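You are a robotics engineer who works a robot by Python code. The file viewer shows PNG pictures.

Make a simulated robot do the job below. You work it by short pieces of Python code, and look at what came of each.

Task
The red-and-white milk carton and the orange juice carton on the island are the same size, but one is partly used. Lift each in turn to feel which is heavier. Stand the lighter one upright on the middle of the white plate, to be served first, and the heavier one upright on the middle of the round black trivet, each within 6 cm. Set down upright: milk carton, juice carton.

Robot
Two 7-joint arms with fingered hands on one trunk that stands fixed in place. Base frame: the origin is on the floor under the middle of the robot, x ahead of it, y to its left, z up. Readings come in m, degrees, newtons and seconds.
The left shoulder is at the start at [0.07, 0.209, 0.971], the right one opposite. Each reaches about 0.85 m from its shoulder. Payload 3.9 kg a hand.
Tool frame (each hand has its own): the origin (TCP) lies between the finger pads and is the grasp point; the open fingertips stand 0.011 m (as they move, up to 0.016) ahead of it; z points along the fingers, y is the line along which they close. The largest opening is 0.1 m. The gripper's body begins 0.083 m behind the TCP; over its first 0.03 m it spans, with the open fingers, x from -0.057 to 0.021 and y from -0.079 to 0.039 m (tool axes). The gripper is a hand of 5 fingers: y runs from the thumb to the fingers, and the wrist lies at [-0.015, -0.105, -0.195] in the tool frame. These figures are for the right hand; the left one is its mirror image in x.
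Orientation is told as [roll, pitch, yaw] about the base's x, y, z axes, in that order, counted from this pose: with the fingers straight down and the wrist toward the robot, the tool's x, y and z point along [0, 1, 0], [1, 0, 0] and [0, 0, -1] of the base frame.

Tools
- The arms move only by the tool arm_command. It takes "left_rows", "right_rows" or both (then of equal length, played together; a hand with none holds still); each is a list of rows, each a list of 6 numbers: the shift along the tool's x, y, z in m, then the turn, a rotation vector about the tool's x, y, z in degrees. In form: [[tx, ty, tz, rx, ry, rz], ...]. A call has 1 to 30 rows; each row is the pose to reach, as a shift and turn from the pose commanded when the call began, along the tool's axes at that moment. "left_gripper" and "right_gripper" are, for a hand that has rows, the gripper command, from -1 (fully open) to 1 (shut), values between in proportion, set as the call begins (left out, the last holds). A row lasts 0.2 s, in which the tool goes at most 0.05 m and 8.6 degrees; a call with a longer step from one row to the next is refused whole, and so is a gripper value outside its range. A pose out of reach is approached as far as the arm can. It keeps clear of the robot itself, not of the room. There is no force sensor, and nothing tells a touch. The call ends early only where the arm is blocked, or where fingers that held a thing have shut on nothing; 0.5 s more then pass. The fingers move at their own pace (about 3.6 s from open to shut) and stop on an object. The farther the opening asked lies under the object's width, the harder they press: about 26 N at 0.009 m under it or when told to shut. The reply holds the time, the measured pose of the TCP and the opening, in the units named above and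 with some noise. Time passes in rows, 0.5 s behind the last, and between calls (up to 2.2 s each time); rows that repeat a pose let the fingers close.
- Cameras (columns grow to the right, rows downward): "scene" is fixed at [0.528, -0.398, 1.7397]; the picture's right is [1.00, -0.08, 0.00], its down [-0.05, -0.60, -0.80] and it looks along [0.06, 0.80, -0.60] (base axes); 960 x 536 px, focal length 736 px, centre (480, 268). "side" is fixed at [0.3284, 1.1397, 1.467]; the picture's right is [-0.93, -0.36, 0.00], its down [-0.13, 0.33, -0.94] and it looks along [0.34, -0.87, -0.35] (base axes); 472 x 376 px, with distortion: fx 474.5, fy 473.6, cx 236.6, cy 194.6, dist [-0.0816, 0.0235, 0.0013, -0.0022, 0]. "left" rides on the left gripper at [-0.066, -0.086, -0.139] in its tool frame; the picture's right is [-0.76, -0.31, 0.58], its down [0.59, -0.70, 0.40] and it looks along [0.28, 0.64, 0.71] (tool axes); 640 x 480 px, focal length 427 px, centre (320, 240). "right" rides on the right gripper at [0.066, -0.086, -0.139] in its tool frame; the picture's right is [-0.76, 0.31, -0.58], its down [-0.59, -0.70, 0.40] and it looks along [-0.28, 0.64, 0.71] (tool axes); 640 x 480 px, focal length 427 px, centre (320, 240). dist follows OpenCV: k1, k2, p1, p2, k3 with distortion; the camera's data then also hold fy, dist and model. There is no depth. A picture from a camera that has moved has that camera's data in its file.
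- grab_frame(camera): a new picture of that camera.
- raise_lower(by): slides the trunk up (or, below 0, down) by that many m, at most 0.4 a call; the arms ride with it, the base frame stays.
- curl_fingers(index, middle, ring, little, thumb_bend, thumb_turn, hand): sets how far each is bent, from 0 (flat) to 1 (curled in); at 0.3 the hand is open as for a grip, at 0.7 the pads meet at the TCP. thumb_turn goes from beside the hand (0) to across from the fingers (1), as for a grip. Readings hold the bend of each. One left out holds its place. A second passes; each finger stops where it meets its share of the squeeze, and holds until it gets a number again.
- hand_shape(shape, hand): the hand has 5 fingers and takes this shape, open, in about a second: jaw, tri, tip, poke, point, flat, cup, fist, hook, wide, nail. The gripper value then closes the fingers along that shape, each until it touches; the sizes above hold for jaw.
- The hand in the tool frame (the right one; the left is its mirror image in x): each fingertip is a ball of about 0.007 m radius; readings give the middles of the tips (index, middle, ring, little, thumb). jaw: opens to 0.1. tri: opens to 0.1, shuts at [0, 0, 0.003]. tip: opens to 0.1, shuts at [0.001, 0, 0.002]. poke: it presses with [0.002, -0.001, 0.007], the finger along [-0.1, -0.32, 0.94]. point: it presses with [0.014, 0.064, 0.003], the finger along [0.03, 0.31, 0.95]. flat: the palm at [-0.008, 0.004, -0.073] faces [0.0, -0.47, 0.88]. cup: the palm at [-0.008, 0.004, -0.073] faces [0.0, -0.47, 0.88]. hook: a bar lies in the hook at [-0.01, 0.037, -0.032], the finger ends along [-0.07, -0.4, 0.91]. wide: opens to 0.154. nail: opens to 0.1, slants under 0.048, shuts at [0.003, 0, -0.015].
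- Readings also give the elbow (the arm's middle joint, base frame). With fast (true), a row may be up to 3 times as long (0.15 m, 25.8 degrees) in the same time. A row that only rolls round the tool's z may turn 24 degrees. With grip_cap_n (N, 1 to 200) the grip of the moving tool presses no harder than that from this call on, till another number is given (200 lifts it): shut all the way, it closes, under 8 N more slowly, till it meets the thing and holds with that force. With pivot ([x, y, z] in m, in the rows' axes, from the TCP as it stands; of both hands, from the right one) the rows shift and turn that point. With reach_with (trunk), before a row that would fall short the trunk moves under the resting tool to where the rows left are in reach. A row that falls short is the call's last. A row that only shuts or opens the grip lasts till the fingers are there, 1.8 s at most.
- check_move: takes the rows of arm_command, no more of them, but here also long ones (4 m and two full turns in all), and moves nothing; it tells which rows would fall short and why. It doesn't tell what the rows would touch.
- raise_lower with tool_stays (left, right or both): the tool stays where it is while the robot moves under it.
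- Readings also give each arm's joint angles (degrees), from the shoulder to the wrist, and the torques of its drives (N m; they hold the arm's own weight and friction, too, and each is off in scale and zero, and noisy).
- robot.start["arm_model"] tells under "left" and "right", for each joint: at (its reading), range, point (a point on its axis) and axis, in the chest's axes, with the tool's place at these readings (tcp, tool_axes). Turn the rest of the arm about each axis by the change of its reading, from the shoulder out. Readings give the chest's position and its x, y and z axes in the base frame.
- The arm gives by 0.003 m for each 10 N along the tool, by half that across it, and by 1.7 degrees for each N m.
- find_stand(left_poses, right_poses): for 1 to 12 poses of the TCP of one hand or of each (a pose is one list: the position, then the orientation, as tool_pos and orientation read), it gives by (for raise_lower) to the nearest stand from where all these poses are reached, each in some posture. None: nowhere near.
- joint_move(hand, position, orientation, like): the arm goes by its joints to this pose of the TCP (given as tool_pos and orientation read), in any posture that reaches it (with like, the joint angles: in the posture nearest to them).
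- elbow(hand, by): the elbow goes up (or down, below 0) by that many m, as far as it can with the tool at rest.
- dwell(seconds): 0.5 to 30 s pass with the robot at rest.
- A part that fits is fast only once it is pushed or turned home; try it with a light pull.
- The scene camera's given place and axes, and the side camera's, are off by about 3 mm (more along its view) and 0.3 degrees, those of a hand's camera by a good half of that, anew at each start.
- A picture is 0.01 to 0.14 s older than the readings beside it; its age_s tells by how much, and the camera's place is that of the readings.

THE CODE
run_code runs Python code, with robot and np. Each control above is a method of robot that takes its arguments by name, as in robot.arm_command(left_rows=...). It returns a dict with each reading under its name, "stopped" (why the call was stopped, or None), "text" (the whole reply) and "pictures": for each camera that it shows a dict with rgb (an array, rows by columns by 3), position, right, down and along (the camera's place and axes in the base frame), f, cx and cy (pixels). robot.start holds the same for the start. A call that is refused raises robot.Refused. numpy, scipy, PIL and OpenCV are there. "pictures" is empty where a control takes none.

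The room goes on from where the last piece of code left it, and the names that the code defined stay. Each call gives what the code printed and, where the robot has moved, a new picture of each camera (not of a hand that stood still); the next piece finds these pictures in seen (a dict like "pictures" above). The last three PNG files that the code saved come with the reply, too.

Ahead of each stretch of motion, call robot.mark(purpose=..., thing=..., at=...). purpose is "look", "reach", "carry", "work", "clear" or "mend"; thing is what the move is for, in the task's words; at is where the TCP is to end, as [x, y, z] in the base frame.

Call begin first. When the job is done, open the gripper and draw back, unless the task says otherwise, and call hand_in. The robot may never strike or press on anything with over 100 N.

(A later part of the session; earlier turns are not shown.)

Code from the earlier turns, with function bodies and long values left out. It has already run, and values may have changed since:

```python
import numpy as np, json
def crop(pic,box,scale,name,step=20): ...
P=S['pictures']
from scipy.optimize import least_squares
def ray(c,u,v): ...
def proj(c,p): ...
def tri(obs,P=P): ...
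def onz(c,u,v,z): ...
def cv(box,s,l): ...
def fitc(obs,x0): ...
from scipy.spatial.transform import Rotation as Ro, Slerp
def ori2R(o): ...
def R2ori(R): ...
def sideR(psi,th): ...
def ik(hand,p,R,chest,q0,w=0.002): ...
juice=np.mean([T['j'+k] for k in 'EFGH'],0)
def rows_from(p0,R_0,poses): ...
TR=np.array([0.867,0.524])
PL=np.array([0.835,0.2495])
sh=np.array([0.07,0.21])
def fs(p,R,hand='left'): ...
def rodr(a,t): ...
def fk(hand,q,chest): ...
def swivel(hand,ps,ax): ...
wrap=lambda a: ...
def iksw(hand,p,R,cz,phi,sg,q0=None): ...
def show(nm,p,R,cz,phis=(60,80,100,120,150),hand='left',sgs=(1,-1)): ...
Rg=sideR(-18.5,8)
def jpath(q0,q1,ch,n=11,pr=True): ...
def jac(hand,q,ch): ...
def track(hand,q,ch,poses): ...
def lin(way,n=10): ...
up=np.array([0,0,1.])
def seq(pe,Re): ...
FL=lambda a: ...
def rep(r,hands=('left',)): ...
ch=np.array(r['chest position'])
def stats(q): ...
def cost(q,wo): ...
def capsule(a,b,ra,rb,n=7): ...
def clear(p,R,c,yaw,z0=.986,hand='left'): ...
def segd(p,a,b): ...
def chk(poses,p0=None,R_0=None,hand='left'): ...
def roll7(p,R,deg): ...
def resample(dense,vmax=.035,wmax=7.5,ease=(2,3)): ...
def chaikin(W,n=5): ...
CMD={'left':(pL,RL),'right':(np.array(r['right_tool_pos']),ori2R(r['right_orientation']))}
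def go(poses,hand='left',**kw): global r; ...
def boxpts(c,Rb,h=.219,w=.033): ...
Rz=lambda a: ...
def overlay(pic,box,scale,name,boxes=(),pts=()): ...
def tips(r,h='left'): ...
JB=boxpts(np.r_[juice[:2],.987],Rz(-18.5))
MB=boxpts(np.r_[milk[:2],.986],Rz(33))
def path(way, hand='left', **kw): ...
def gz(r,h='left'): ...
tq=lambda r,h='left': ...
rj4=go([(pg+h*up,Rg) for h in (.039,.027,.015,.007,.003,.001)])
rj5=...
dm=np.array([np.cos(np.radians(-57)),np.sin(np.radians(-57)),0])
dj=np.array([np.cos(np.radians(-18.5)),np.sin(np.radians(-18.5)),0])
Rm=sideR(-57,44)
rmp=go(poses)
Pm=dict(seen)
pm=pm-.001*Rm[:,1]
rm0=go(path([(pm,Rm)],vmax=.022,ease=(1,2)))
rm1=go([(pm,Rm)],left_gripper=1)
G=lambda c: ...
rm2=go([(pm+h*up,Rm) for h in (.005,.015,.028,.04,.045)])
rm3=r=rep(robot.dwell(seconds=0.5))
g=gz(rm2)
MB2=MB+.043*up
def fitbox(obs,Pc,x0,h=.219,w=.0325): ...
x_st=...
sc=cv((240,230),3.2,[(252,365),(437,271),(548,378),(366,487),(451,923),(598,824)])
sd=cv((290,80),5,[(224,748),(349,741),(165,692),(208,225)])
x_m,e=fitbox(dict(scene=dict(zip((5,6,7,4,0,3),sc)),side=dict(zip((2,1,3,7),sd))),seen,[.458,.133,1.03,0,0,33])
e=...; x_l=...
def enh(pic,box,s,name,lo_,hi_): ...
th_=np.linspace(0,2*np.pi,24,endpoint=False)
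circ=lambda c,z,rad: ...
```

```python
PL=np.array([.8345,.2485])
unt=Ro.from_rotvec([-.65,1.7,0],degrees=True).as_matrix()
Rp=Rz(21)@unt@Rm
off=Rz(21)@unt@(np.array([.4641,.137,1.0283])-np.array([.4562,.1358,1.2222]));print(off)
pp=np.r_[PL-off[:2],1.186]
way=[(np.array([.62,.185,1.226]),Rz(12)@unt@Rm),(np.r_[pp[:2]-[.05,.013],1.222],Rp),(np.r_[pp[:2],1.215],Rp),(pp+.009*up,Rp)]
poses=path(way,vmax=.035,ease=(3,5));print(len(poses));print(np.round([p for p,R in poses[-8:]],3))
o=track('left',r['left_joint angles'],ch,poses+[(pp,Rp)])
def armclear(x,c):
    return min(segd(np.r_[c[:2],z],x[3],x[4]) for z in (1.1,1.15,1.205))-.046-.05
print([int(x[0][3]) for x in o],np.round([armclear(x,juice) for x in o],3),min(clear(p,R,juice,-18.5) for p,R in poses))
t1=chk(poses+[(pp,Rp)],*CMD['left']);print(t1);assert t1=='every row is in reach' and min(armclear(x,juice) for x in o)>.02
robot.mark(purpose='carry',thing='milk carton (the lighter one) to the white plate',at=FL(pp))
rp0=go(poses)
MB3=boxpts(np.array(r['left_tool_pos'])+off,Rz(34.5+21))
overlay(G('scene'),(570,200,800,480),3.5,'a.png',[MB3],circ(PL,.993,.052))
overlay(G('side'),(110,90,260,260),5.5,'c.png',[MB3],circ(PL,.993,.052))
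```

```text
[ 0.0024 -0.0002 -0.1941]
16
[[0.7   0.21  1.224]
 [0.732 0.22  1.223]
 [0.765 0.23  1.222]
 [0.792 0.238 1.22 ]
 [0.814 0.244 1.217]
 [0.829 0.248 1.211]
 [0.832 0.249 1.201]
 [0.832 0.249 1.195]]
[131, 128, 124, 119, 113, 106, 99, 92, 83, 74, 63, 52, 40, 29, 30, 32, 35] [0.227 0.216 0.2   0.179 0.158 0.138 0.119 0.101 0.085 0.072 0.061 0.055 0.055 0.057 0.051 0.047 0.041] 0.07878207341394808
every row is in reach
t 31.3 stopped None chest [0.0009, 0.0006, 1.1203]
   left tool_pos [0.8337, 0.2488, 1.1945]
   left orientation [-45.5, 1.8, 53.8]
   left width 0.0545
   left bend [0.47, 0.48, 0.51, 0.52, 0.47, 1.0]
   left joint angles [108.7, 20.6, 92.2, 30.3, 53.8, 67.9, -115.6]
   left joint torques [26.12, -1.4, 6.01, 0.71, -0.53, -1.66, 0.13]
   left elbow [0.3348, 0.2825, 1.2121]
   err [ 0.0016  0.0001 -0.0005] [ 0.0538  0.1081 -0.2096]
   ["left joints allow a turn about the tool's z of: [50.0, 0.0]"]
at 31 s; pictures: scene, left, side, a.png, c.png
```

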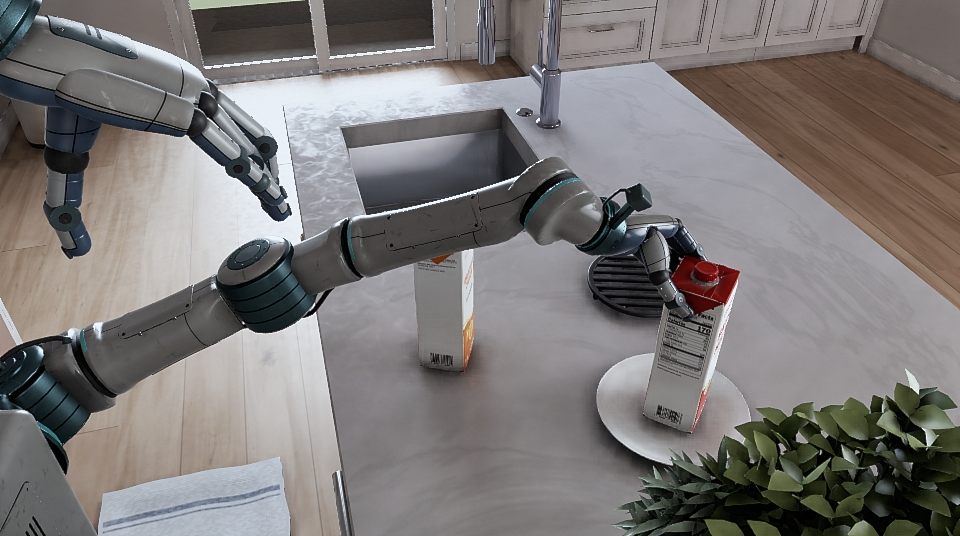

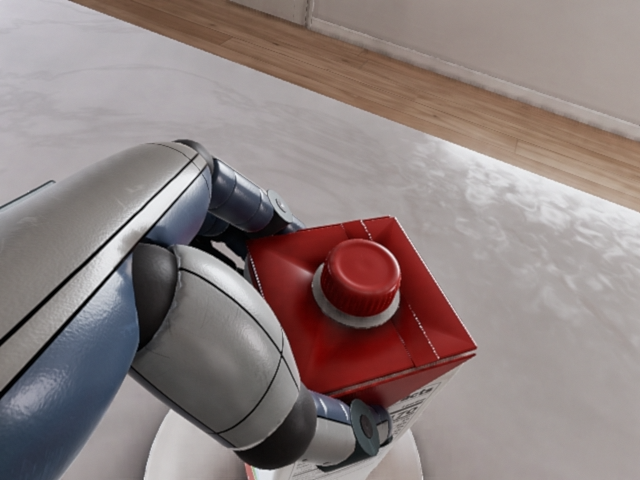

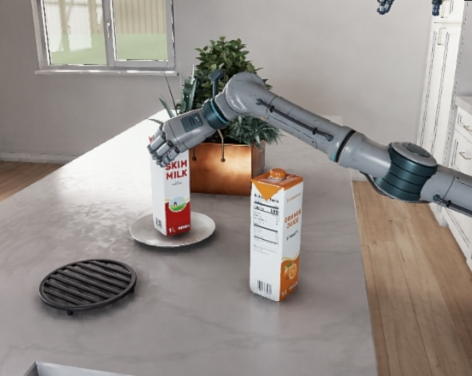

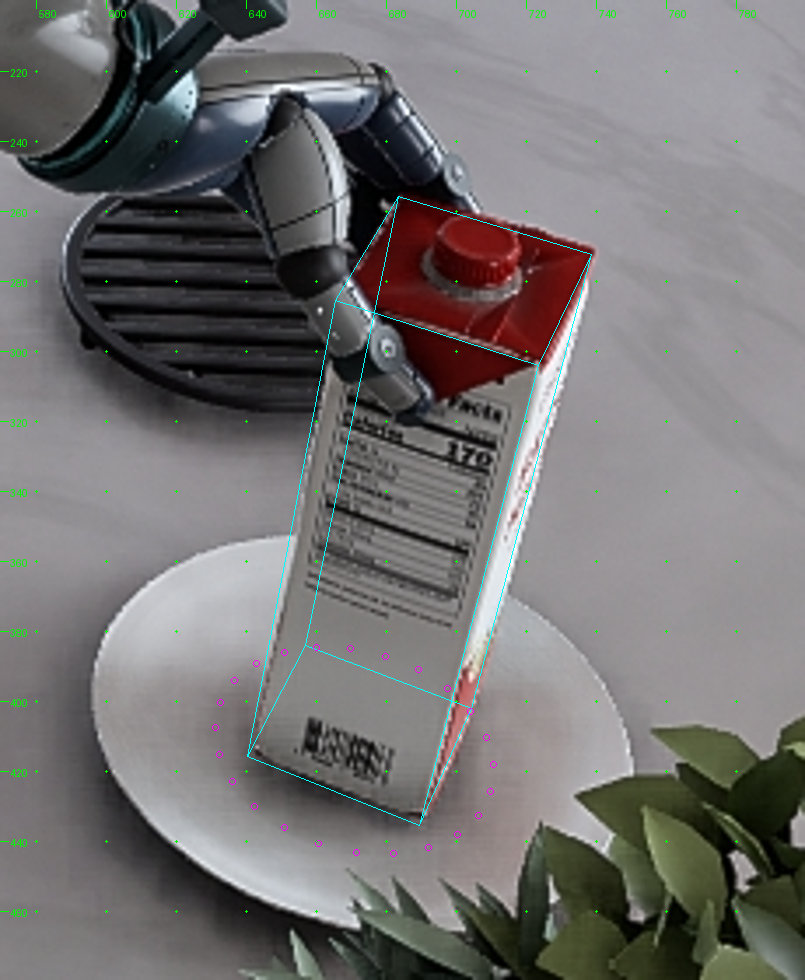

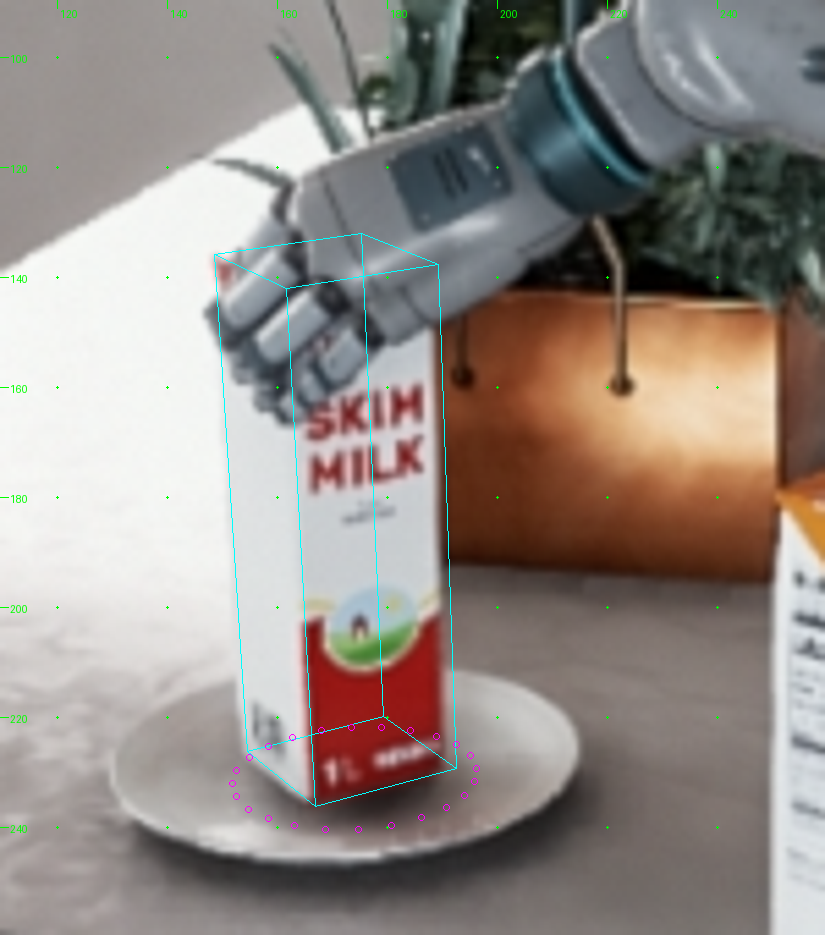

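```python
SIG=np.array([.6,.6,.3,.3,.1,.1,.06])
def dload(r,r0):
    g=gz(r)/SIG;return ((tq(r)-tq(r0))/SIG)@g/(g@g)
pp=pp+[-.001,0,0]
go([(pp+h*up,Rp) for h in (.005,.002,0)]);dl=dload(r,rp0);print('dload',dl)
while dl>-.3 and pp[2]>1.1795:
    pp=pp-.0025*up;go([(pp,Rp)]);dl=dload(r,rp0);print('dload',dl)
MB3=boxpts(np.array(r['left_tool_pos'])+off,Rz(34.5+21))
overlay(G('scene'),(570,200,800,480),3.5,'a.png')
overlay(G('side'),(110,90,260,260),5.5,'c.png')
```

```text
t 32.8 stopped None chest [0.0007, 0.0007, 1.1203]
   left tool_pos [0.8317, 0.2488, 1.1855]
   left orientation [-45.6, 1.9, 53.8]
   left width 0.0547
   left bend [0.47, 0.48, 0.51, 0.52, 0.47, 1.0]
   left joint angles [108.1, 23.3, 91.5, 35.1, 52.9, 67.7, -112.8]
   left joint torques [25.56, -1.29, 6.62, 0.53, -0.63, -1.6, 0.1]
   left elbow [0.3317, 0.2939, 1.2047]
   err [ 0.0006  0.0001 -0.0005] [-0.0859  0.0863 -0.2065]
   ["left joints allow a turn about the tool's z of: [50.0, -10.0]"]
dload -0.0038255594281827745
t 33.5 stopped None chest [0.0006, -0.0001, 1.1206]
   left tool_pos [0.8309, 0.2497, 1.1848]
   left orientation [-45.5, 1.5, 53.8]
   left width 0.0527
   left bend [0.47, 0.47, 0.49, 0.52, 0.48, 0.99]
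   left joint angles [108.0, 24.0, 91.2, 36.5, 52.5, 67.7, -112.1]
   left joint torques [22.92, -1.38, 5.95, 0.83, -0.25, -0.87, 0.15]
   left elbow [0.3304, 0.2999, 1.2104]
   err [-0.0002  0.001   0.0013] [ 0.2962 -0.0686 -0.2093]
   ["left joints allow a turn about the tool's z of: [50.0, -10.0]"]
dload -0.396262728264151
at 33 s; pictures: scene, left, side, a.png, c.png
```

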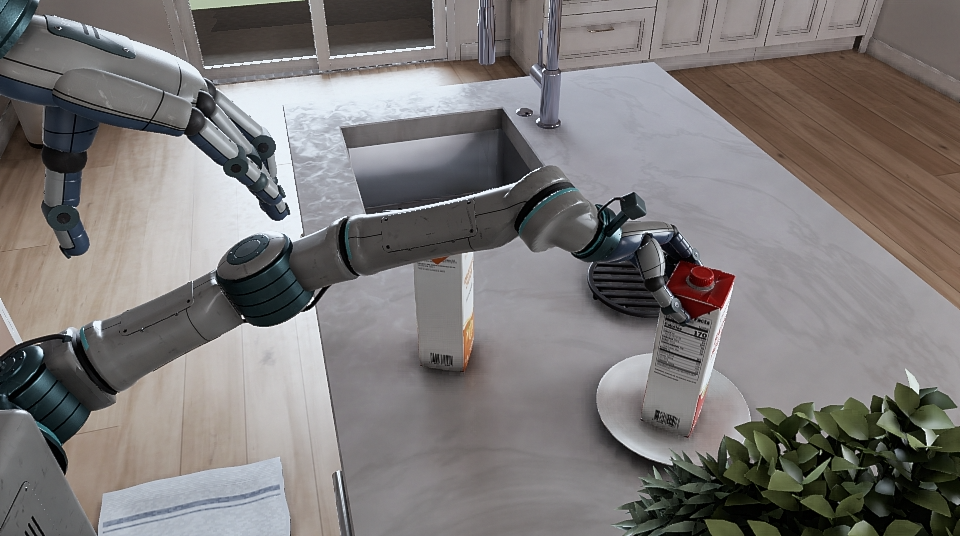

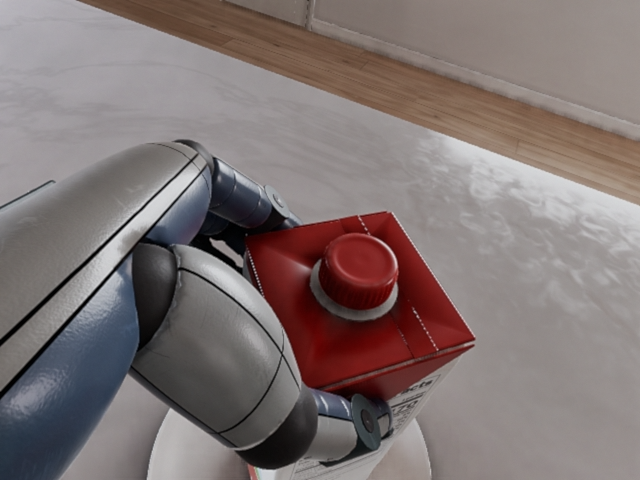

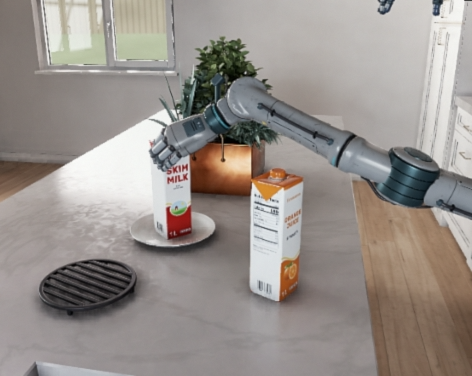

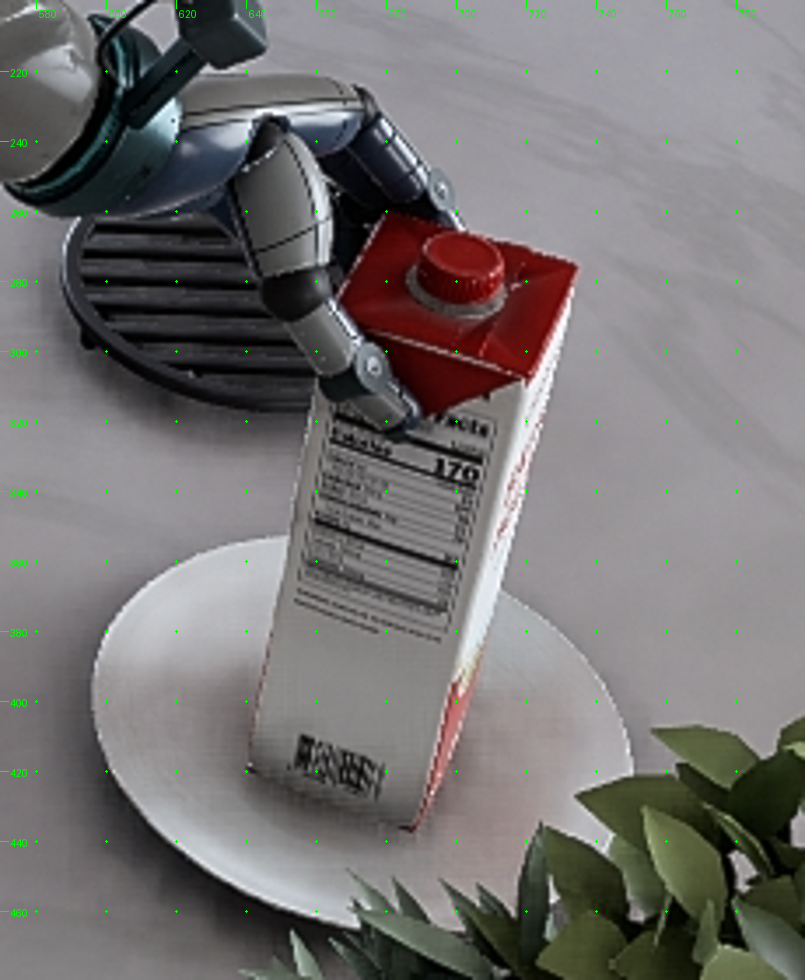

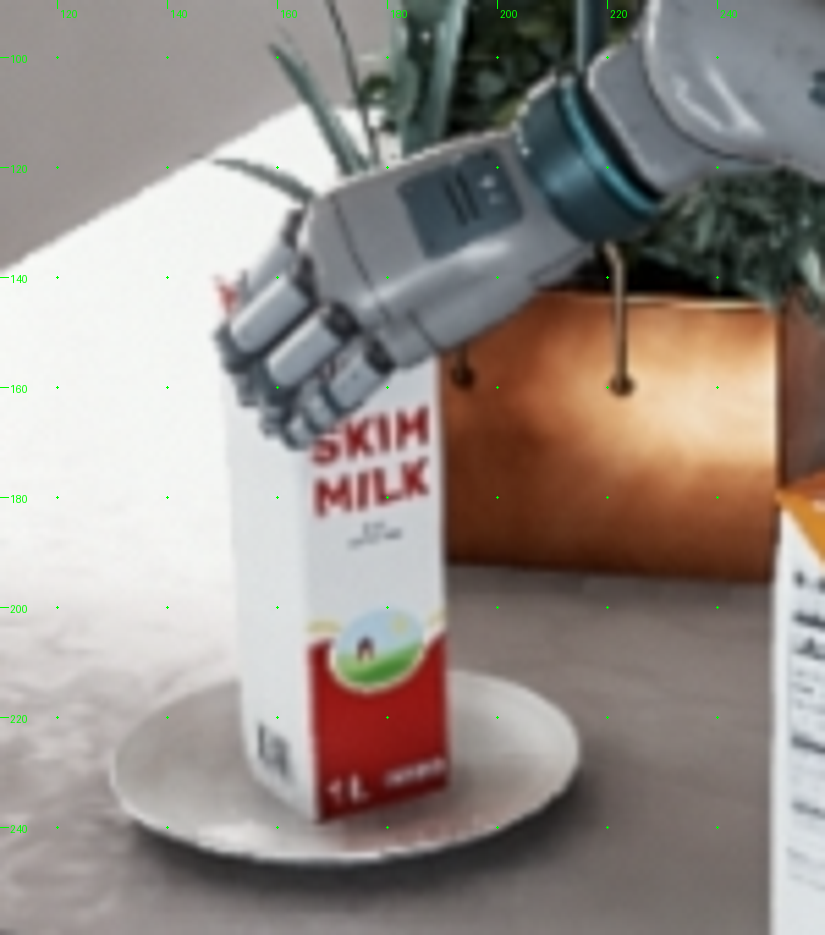

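```python
robot.mark(purpose='clear',thing='milk carton',at=FL(pp))
rp1=go([(pp,Rp)],left_gripper=-1);print('milk weight by release',-dload(r,rp0), 'juice by release',dload(rj4,rj5))
dp=Rz(21)@dm
juice2=juice+[-.0008,0,0]
pg2=np.r_[juice2[:2],1.143]-0.005*Rg[:,2]
pout=pp-.055*dp+.075*up
way=[(pout,Rp),(np.array([.68,.335,1.31]),sideR(-27,27)),(pg2-.015*dj+.175*up,Rg),(pg2-.018*dj+.10*up,Rg)]
poses=path(way,vmax=.04,ease=(3,2));print(len(poses))
full=poses+lin([poses[-1],(pg2,Rg)],5)
cj=[clear(p,R,juice2,-18) for p,R in full];cm=[clear(p,R,PL+[-.003,-.002],55,.992) for p,R in full]
print(np.round(cj,3));print(np.round(cm,3))
o=track('left',r['left_joint angles'],ch,full);print(np.round([armclear(x,juice2) for x in o],3));print(np.round([x[4] for x in o],2));print(np.round(o[-1][0]))
print(chk(full,*CMD['left']))
```

```text
t 35.5 stopped None chest [0.0004, -0.0004, 1.1205]
   left tool_pos [0.8311, 0.249, 1.1845]
   left orientation [-45.7, 1.8, 53.8]
   left width 0.0997
   left bend [0.31, 0.3, 0.31, 0.3, 0.28, 0.98]
   left joint angles [107.9, 24.0, 91.4, 36.4, 52.7, 67.6, -112.1]
   left joint torques [20.99, -1.22, 5.66, 0.31, -0.42, -1.01, -0.12]
   left elbow [0.3295, 0.2997, 1.2055]
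   err [-0.      0.0003  0.001 ] [-0.064  -0.0534 -0.2034]
   ["left joints allow a turn about the tool's z of: [50.0, -10.0]"]
milk weight by release 0.498249841021617 juice by release 1.0297352038811678
14
[0.112 0.115 0.124 0.125 0.115 0.098 0.082 0.071 0.067 0.062 0.057 0.038 0.021 0.018 0.015 0.012 0.012 0.01  0.008]
[0.007 0.013 0.02  0.048 0.084 0.118 0.15  0.183 0.216 0.25  0.281 0.298 0.294 0.292 0.287 0.284 0.28  0.276 0.273]
[0.04  0.042 0.049 0.058 0.069 0.081 0.094 0.108 0.122 0.138 0.155 0.161 0.154 0.152 0.145 0.14  0.137 0.135 0.13 ]
[[0.65 0.26 1.32]
 [0.64 0.27 1.34]
 [0.62 0.28 1.36]
 [0.59 0.29 1.38]
 [0.55 0.3  1.39]
 [0.52 0.31 1.39]
 [0.48 0.32 1.38]
 [0.44 0.33 1.37]
 [0.4  0.34 1.36]
 [0.36 0.35 1.35]
 [0.33 0.35 1.33]
 [0.3  0.36 1.3 ]
 [0.3  0.36 1.27]
 [0.3  0.36 1.26]
 [0.31 0.36 1.24]
 [0.31 0.36 1.22]
 [0.31 0.36 1.2 ]
 [0.32 0.36 1.18]
 [0.32 0.35 1.16]]
[115. 108.  75. 136.   3.  60. -41.]
every row is in reach
at 36 s; pictures: scene, left, side
```

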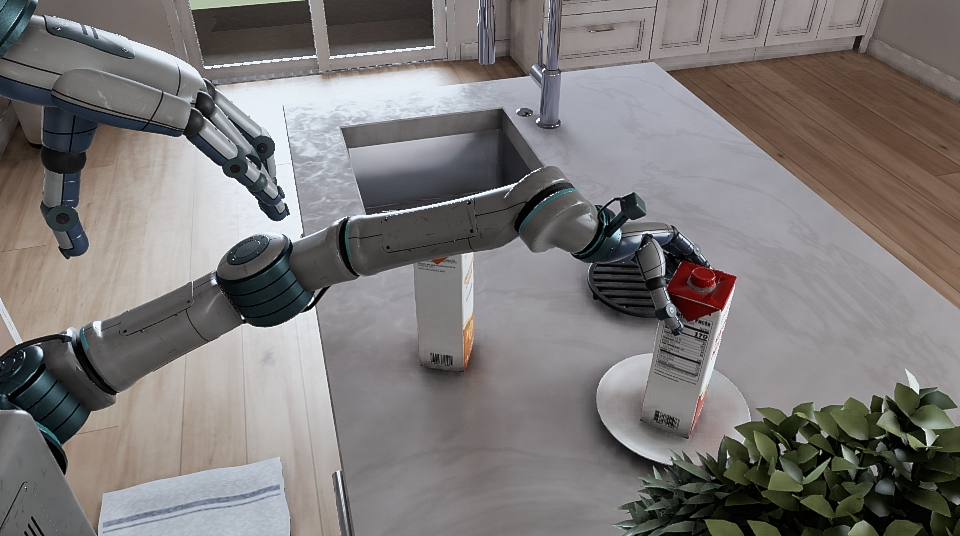

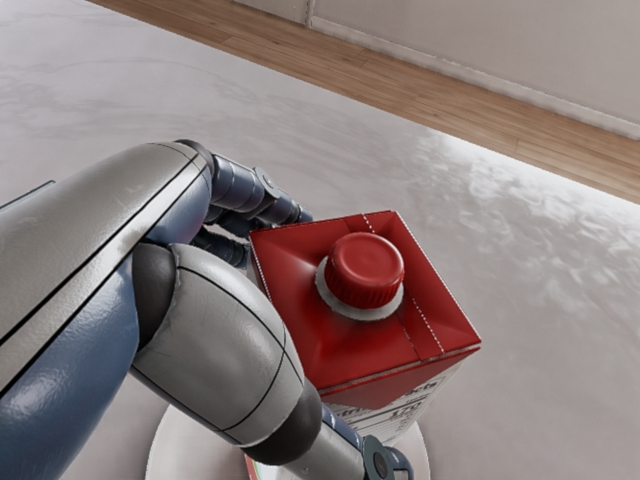

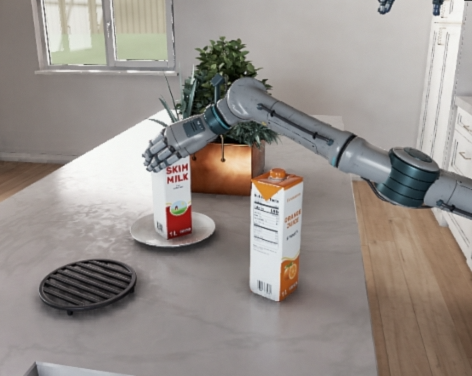

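```python
way=[(pout,Rp),(np.array([.68,.335,1.31]),sideR(-27,27)),(pg2-.015*dj+.175*up,Rg),(pg2-.02*dj+.10*up,Rg),(pg2-.015*dj+.02*up,Rg),(pg2,Rg)]
poses=path(way,vmax=.038,ease=(3,6));print(len(poses))
cj=[clear(p,R,juice2,-18) for p,R in poses];print(np.round(cj,3))
t1=chk(poses,*CMD['left']);assert t1=='every row is in reach' and min(cj)>.006
robot.mark(purpose='reach',thing='orange juice carton',at=FL(pg2))
rk0=go(poses)
overlay(G('scene'),(330,170,510,385),4,'a.png',[JB],tips(r))
```

```text
20
[0.112 0.115 0.122 0.125 0.119 0.105 0.09  0.076 0.07  0.066 0.061 0.056 0.039 0.019 0.014 0.013 0.012 0.012 0.01  0.008]
t 39.8 stopped None chest [0.0003, -0.0001, 1.1214]
   left tool_pos [0.5361, 0.3929, 1.1431]
   left orientation [-82.0, 0.0, 71.4]
   left width 0.0997
   left bend [0.31, 0.3, 0.31, 0.3, 0.28, 0.98]
   left joint angles [113.8, 108.1, 76.0, 136.4, 3.3, 59.5, -40.8]
   left joint torques [5.21, -4.77, 8.76, 0.4, -1.0, -0.67, -0.12]
   left elbow [0.0128, 0.4918, 1.0883]
   err [-0.0017  0.0002 -0.0006] [ 0.   0.  -0.1]
   ["left joints allow a turn about the tool's z of: [120.0, -310.0]"]
at 40 s; pictures: scene, left, side, a.png
```

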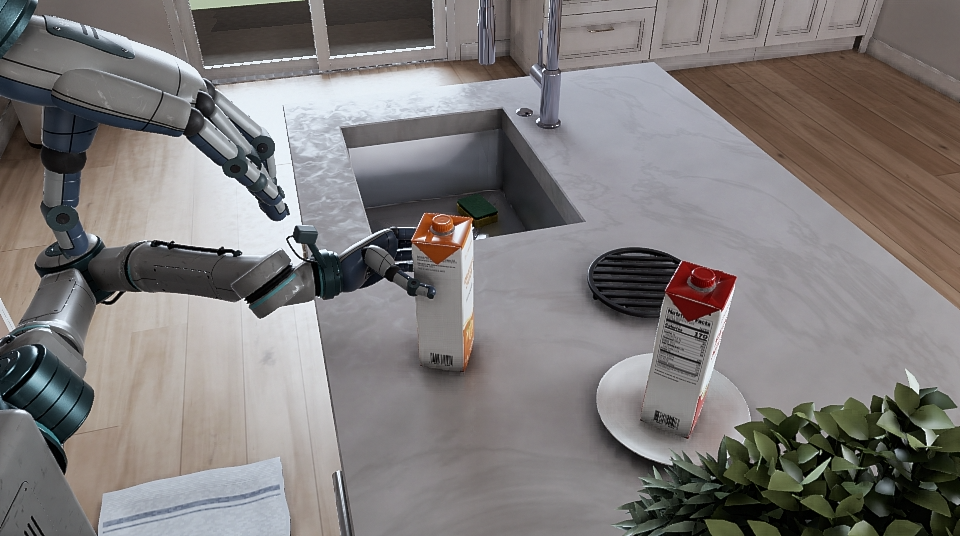

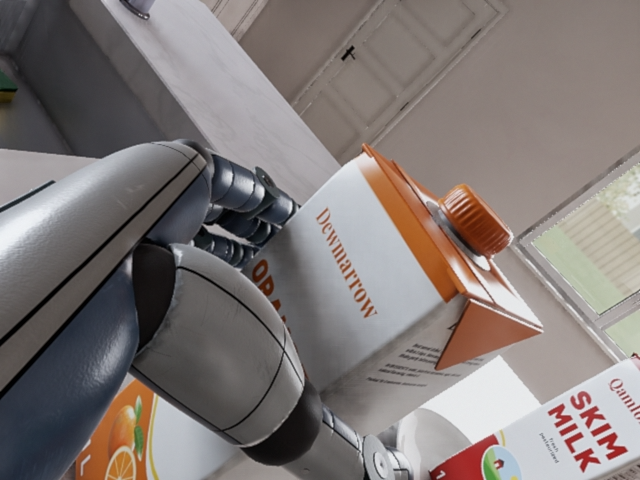

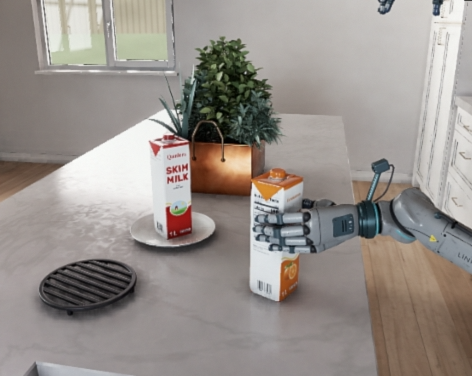

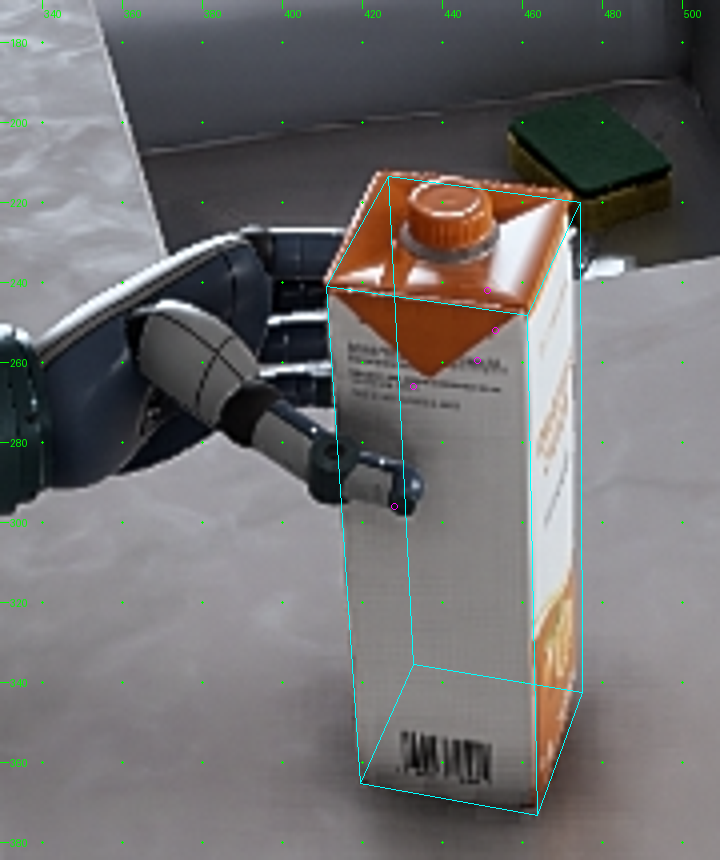

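```python
TR=np.array([.866,.5215]);u=(TR-sh)/np.linalg.norm(TR-sh)
Rt=sideR(-7,8);dt=Rz(11.5)@dj
pt=np.r_[TR-.006*dt[:2]-.009*u,1.1615];print(pt,np.linalg.norm(pt[:2]-sh))
way=[(pg2+.045*up,Rg),(np.array([.68,.45,1.192]),sideR(-12,8)),(np.r_[pt[:2]-.05*u,1.188],Rt),(np.r_[pt[:2],1.185],Rt),(pt+.009*up,Rt)]
poses=path(way,vmax=.033,ease=(4,5));print(len(poses));print(np.round([p for p,R in poses],3))
o=track('left',r['left_joint angles'],ch,poses+[(pt-.005*up,Rt)]);print(np.round([np.r_[x[0],x[3]*100] for x in o[::2]]))
t1=chk(poses+[(pt-.005*up,Rt)],*CMD['left']);print(t1);assert t1=='every row is in reach'
rk1=go([(pg2,Rg)],left_gripper=1);print(r['left_fingertips'])
assert .05<r['left_width']<.066
robot.mark(purpose='carry',thing='orange juice carton (the heavier one) to the round black trivet',at=FL(pt))
rt0=go(poses)
JB3=boxpts(np.array(r['left_tool_pos'])+.006*dt-(1.143-.986)*up,Rz(-6.5))
overlay(G('scene'),(560,90,740,340),4,'a.png',[JB3],[np.r_[TR,1.004]])
overlay(G('side'),(20,130,180,330),5,'c.png',[JB3],[np.r_[TR,1.004]])
```

```text
[0.8517 0.519  1.1615] 0.8405051994019462
17
[[0.538 0.393 1.15 ]
 [0.538 0.393 1.162]
 [0.544 0.395 1.178]
 [0.565 0.404 1.186]
 [0.593 0.415 1.19 ]
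 [0.621 0.426 1.191]
 [0.65  0.438 1.191]
 [0.678 0.449 1.191]
 [0.706 0.461 1.191]
 [0.734 0.472 1.19 ]
 [0.762 0.483 1.189]
 [0.791 0.495 1.188]
 [0.814 0.504 1.187]
 [0.833 0.512 1.186]
 [0.847 0.517 1.183]
 [0.852 0.519 1.176]
 [0.852 0.519 1.17 ]]
[[114. 108.  77. 136.   4.  60. -42.   2.  49. 109.]
 [116. 105.  80. 134.   9.  63. -46.   3.  50. 110.]
 [115.  95.  80. 123.   8.  63. -44.   8.  50. 112.]
 [114.  85.  78. 109.   7.  60. -40.  12.  49. 114.]
 [112.  74.  77.  94.   7.  56. -36.  17.  48. 115.]
 [109.  63.  77.  76.  10.  50. -33.  22.  45. 117.]
 [104.  51.  78.  54.  16.  41. -33.  27.  41. 117.]
 [100.  38.  80.  31.  26.  30. -39.  31.  36. 116.]
 [ 99.  36.  80.  27.  27.  27. -38.  32.  36. 115.]]
every row is in reach
t 41.9 stopped None chest [0.0002, 0.0, 1.1214]
   left tool_pos [0.5357, 0.3928, 1.1431]
   left orientation [-81.9, 0.1, 71.3]
   left width 0.0564
   left bend [0.48, 0.47, 0.48, 0.5, 0.46, 0.99]
   left joint angles [113.8, 108.2, 76.0, 136.4, 3.4, 59.4, -41.0]
   left joint torques [5.37, -4.77, 9.04, 0.23, -1.17, -0.51, 0.02]
   left elbow [0.0173, 0.4881, 1.0922]
   err [-0.0021  0.0001 -0.0006] [-0.0629  0.1267 -0.2001]
   ["left joints allow a turn about the tool's z of: [120.0, -310.0]"]
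[[-0.006, 0.0352, 0.0044], [0.0114, 0.0357, 0.0042], [0.0273, 0.0362, 0.0005], [0.0424, 0.0343, -0.0129], [-0.0017, -0.0408, 0.0045]]
t 46.0 stopped None chest [0.0017, 0.0005, 1.1208]
   left tool_pos [0.8552, 0.5207, 1.1668]
   left orientation [-81.9, 0.2, 82.9]
   left width 0.055
   left bend [0.47, 0.47, 0.47, 0.39, 0.5, 1.0]
   left joint angles [98.6, 35.2, 80.0, 25.5, 28.3, 26.4, -38.5]
   left joint torques [30.05, -2.47, 6.15, -1.26, -1.05, -1.61, 0.31]
   left elbow [0.3199, 0.3487, 1.1554]
   err [ 0.0035  0.0017 -0.0037] [-0.1862  0.1238 -0.1002]
   ["left joints allow a turn about the tool's z of: [20.0, -10.0]"]
at 46 s; pictures: scene, left, side, a.png, c.png
```

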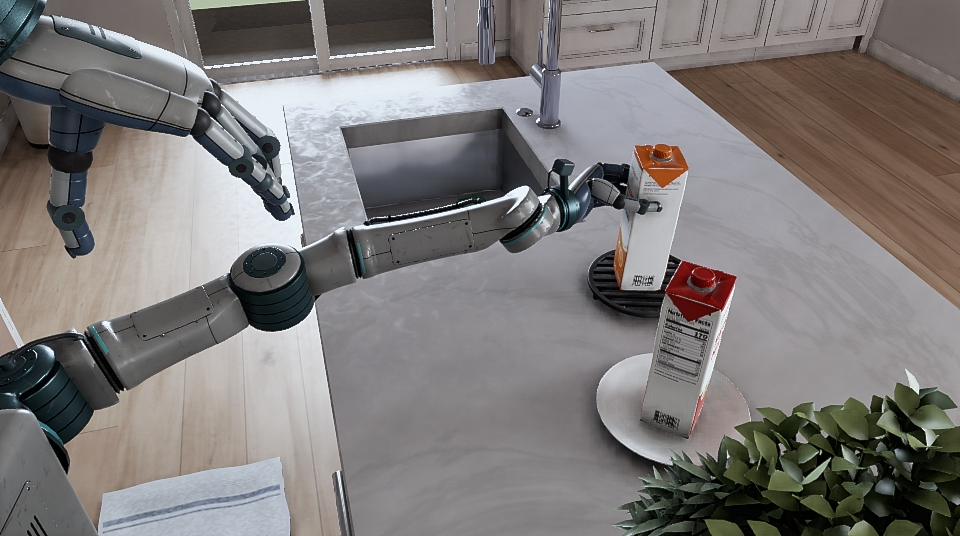

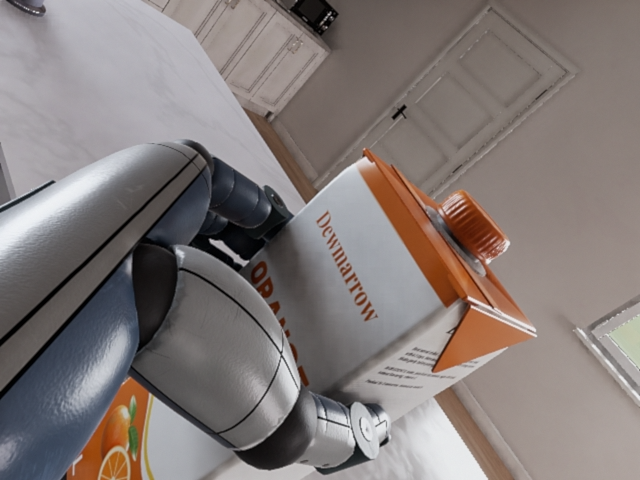

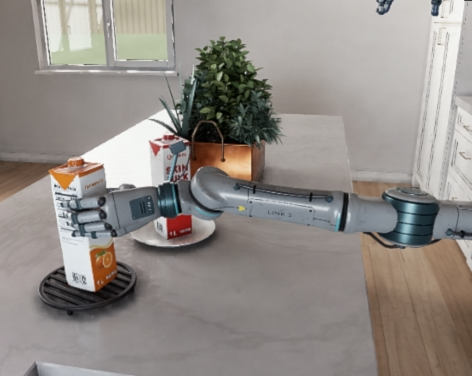

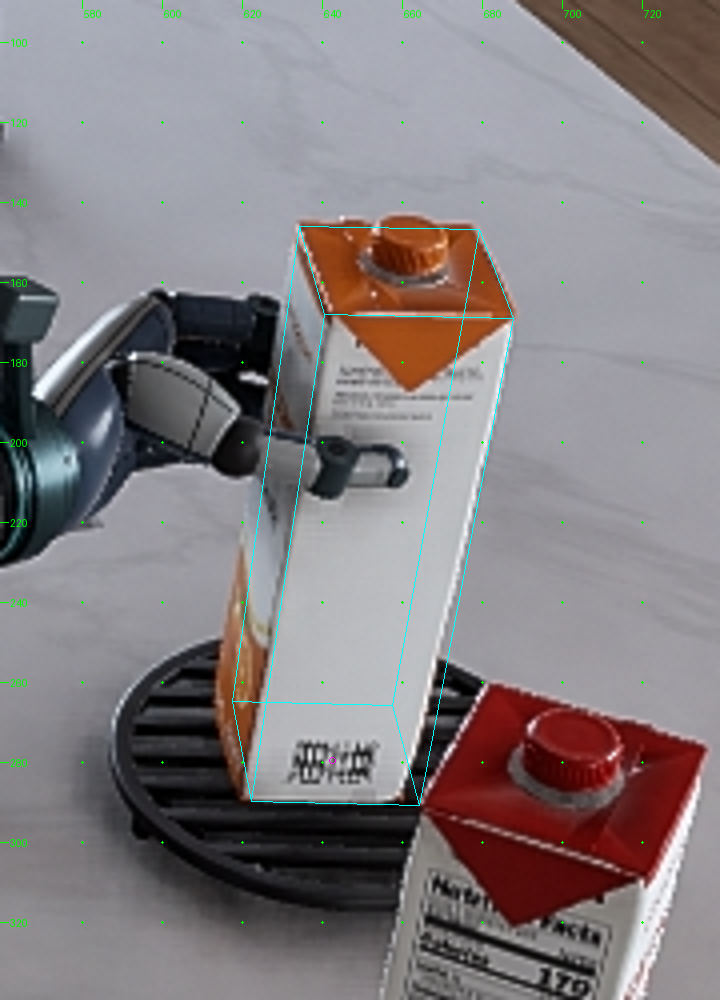

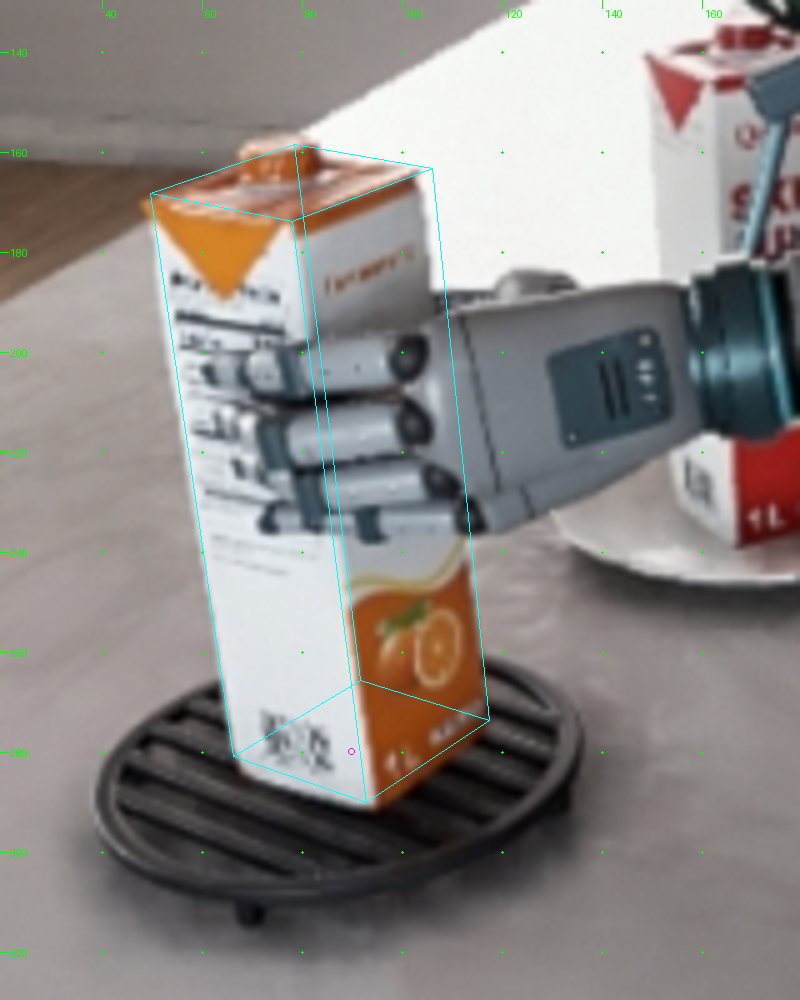

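```python
Rt2=sideR(-7,7)
go([(pt+.006*up,sideR(-7,7.3)),(pt+.003*up,Rt2),(pt+.0005*up,Rt2)]);pt=pt+.0005*up;dl=dload(r,rt0);print('dload',dl)
while dl>-.45 and pt[2]>1.155:
    pt=pt-.0025*up;go([(pt,Rt2)]);dl=dload(r,rt0);print('dload',dl)
overlay(G('scene'),(560,90,740,340),4,'a.png')
overlay(G('side'),(20,130,180,330),5,'c.png')
```

```text
t 46.8 stopped None chest [0.0005, -0.0001, 1.1207]
   left tool_pos [0.8519, 0.5205, 1.1625]
   left orientation [-83.0, 0.0, 83.1]
   left width 0.0553
   left bend [0.47, 0.47, 0.47, 0.43, 0.47, 0.99]
   left joint angles [98.0, 36.4, 79.6, 27.7, 23.0, 26.4, -32.1]
   left joint torques [25.04, -2.87, 5.76, -1.05, -0.74, -1.15, 0.28]
   left elbow [0.3159, 0.3561, 1.1529]
   err [0.0002 0.0015 0.0005] [0.  0.  0.1]
   ["left joints allow a turn about the tool's z of: [20.0, -10.0]"]
dload -0.5046090365938725
at 47 s; pictures: scene, left, side, a.png, c.png
```

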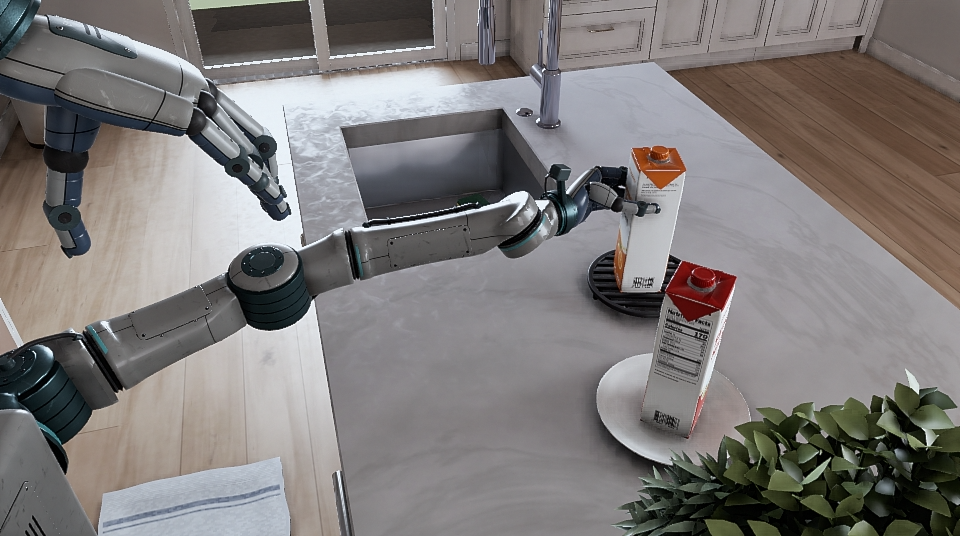

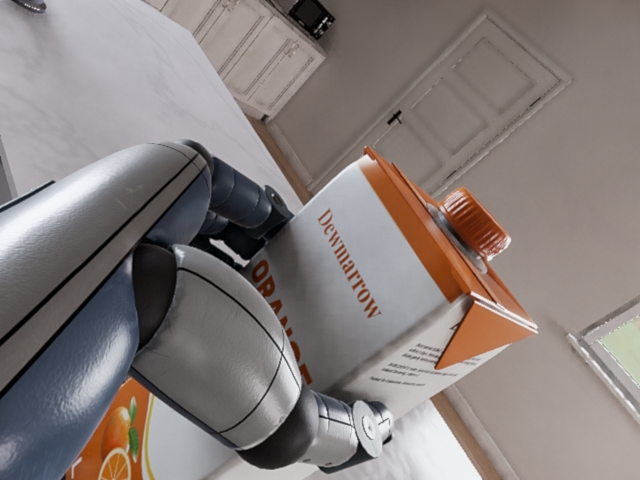

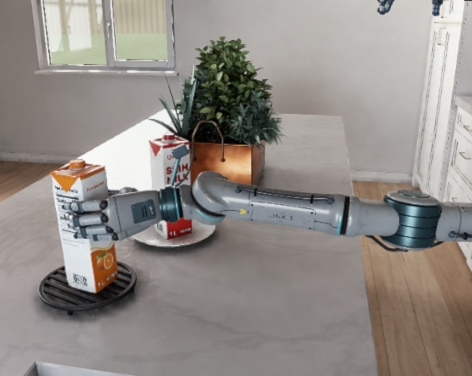

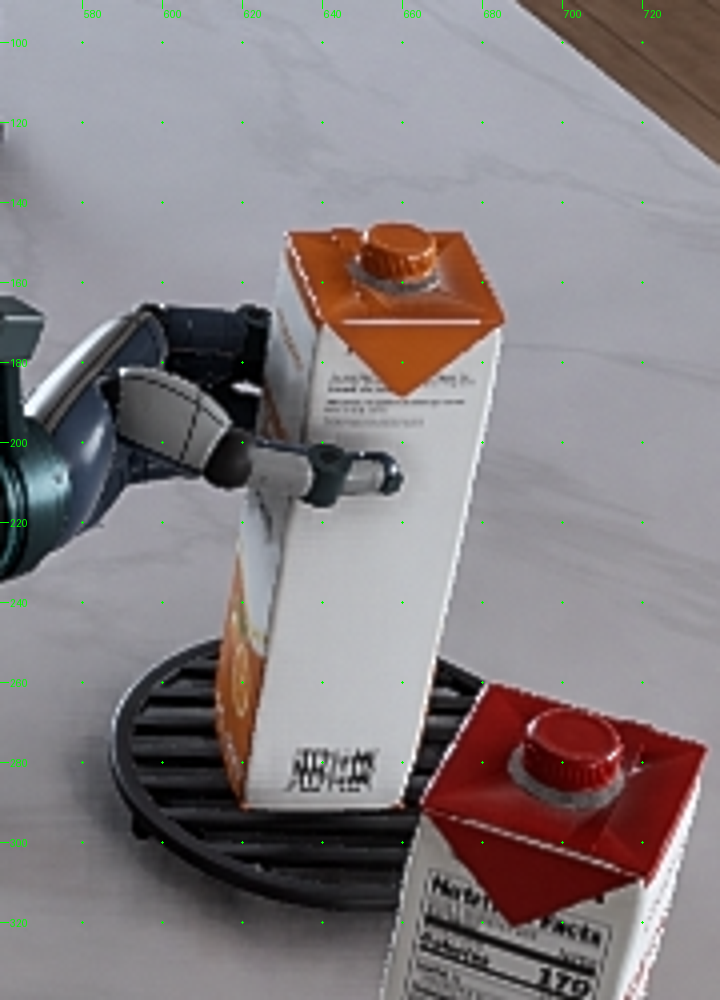

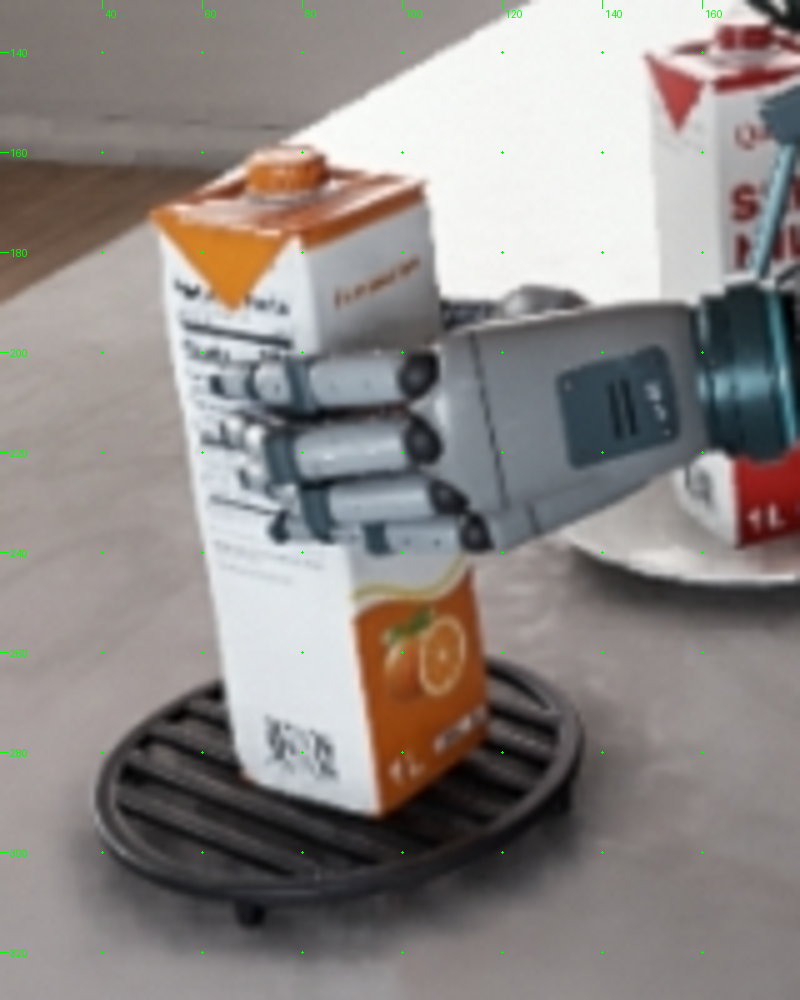

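```python
pend=pt-.17*dt+.06*up
robot.mark(purpose='clear',thing='orange juice carton',at=FL(pend))
rt1=go([(pt,Rt2)],left_gripper=-1);print('released kg',-dload(r,rt0))
poses=path([(pt-.08*dt+.012*up,Rt2),(pend,Rt2)],vmax=.035,ease=(3,2))
print(len(poses),np.round([clear(p,R,pt+.006*dt+[0,-.002,0],-6,1.005) for p,R in poses],3),chk(poses,*CMD['left']))
print(np.round([np.r_[x[3],x[4]] for x in track('left',r['left_joint angles'],ch,poses)],2))
overlay(G('scene'),(560,90,740,340),4,'a.png')
```

```text
t 48.1 stopped None chest [0.0006, -0.0001, 1.121]
   left tool_pos [0.8523, 0.5193, 1.1622]
   left orientation [-83.2, 0.1, 83.0]
   left width 0.0998
   left bend [0.3, 0.3, 0.29, 0.31, 0.28, 0.98]
   left joint angles [97.7, 36.3, 79.7, 27.4, 23.0, 26.2, -31.9]
   left joint torques [20.59, -1.3, 4.45, -0.58, -0.58, -0.56, -0.11]
   left elbow [0.3168, 0.3562, 1.1486]
   err [0.0006 0.0003 0.0002] [-0.1236 -0.1863  0.0002]
   ["left joints allow a turn about the tool's z of: [20.0, -10.0]"]
released kg 1.173588362320628
8 [0.011 0.013 0.022 0.048 0.077 0.106 0.125 0.134] every row is in reach
[[0.31 0.38 1.15 0.64 0.44 1.17]
 [0.29 0.4  1.16 0.62 0.44 1.17]
 [0.26 0.43 1.16 0.6  0.44 1.18]
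 [0.23 0.45 1.16 0.56 0.45 1.19]
 [0.2  0.47 1.16 0.53 0.45 1.2 ]
 [0.17 0.48 1.16 0.51 0.46 1.22]
 [0.16 0.48 1.15 0.49 0.46 1.23]
 [0.15 0.49 1.15 0.48 0.46 1.23]]
at 48 s; pictures: scene, left, side, a.png
```

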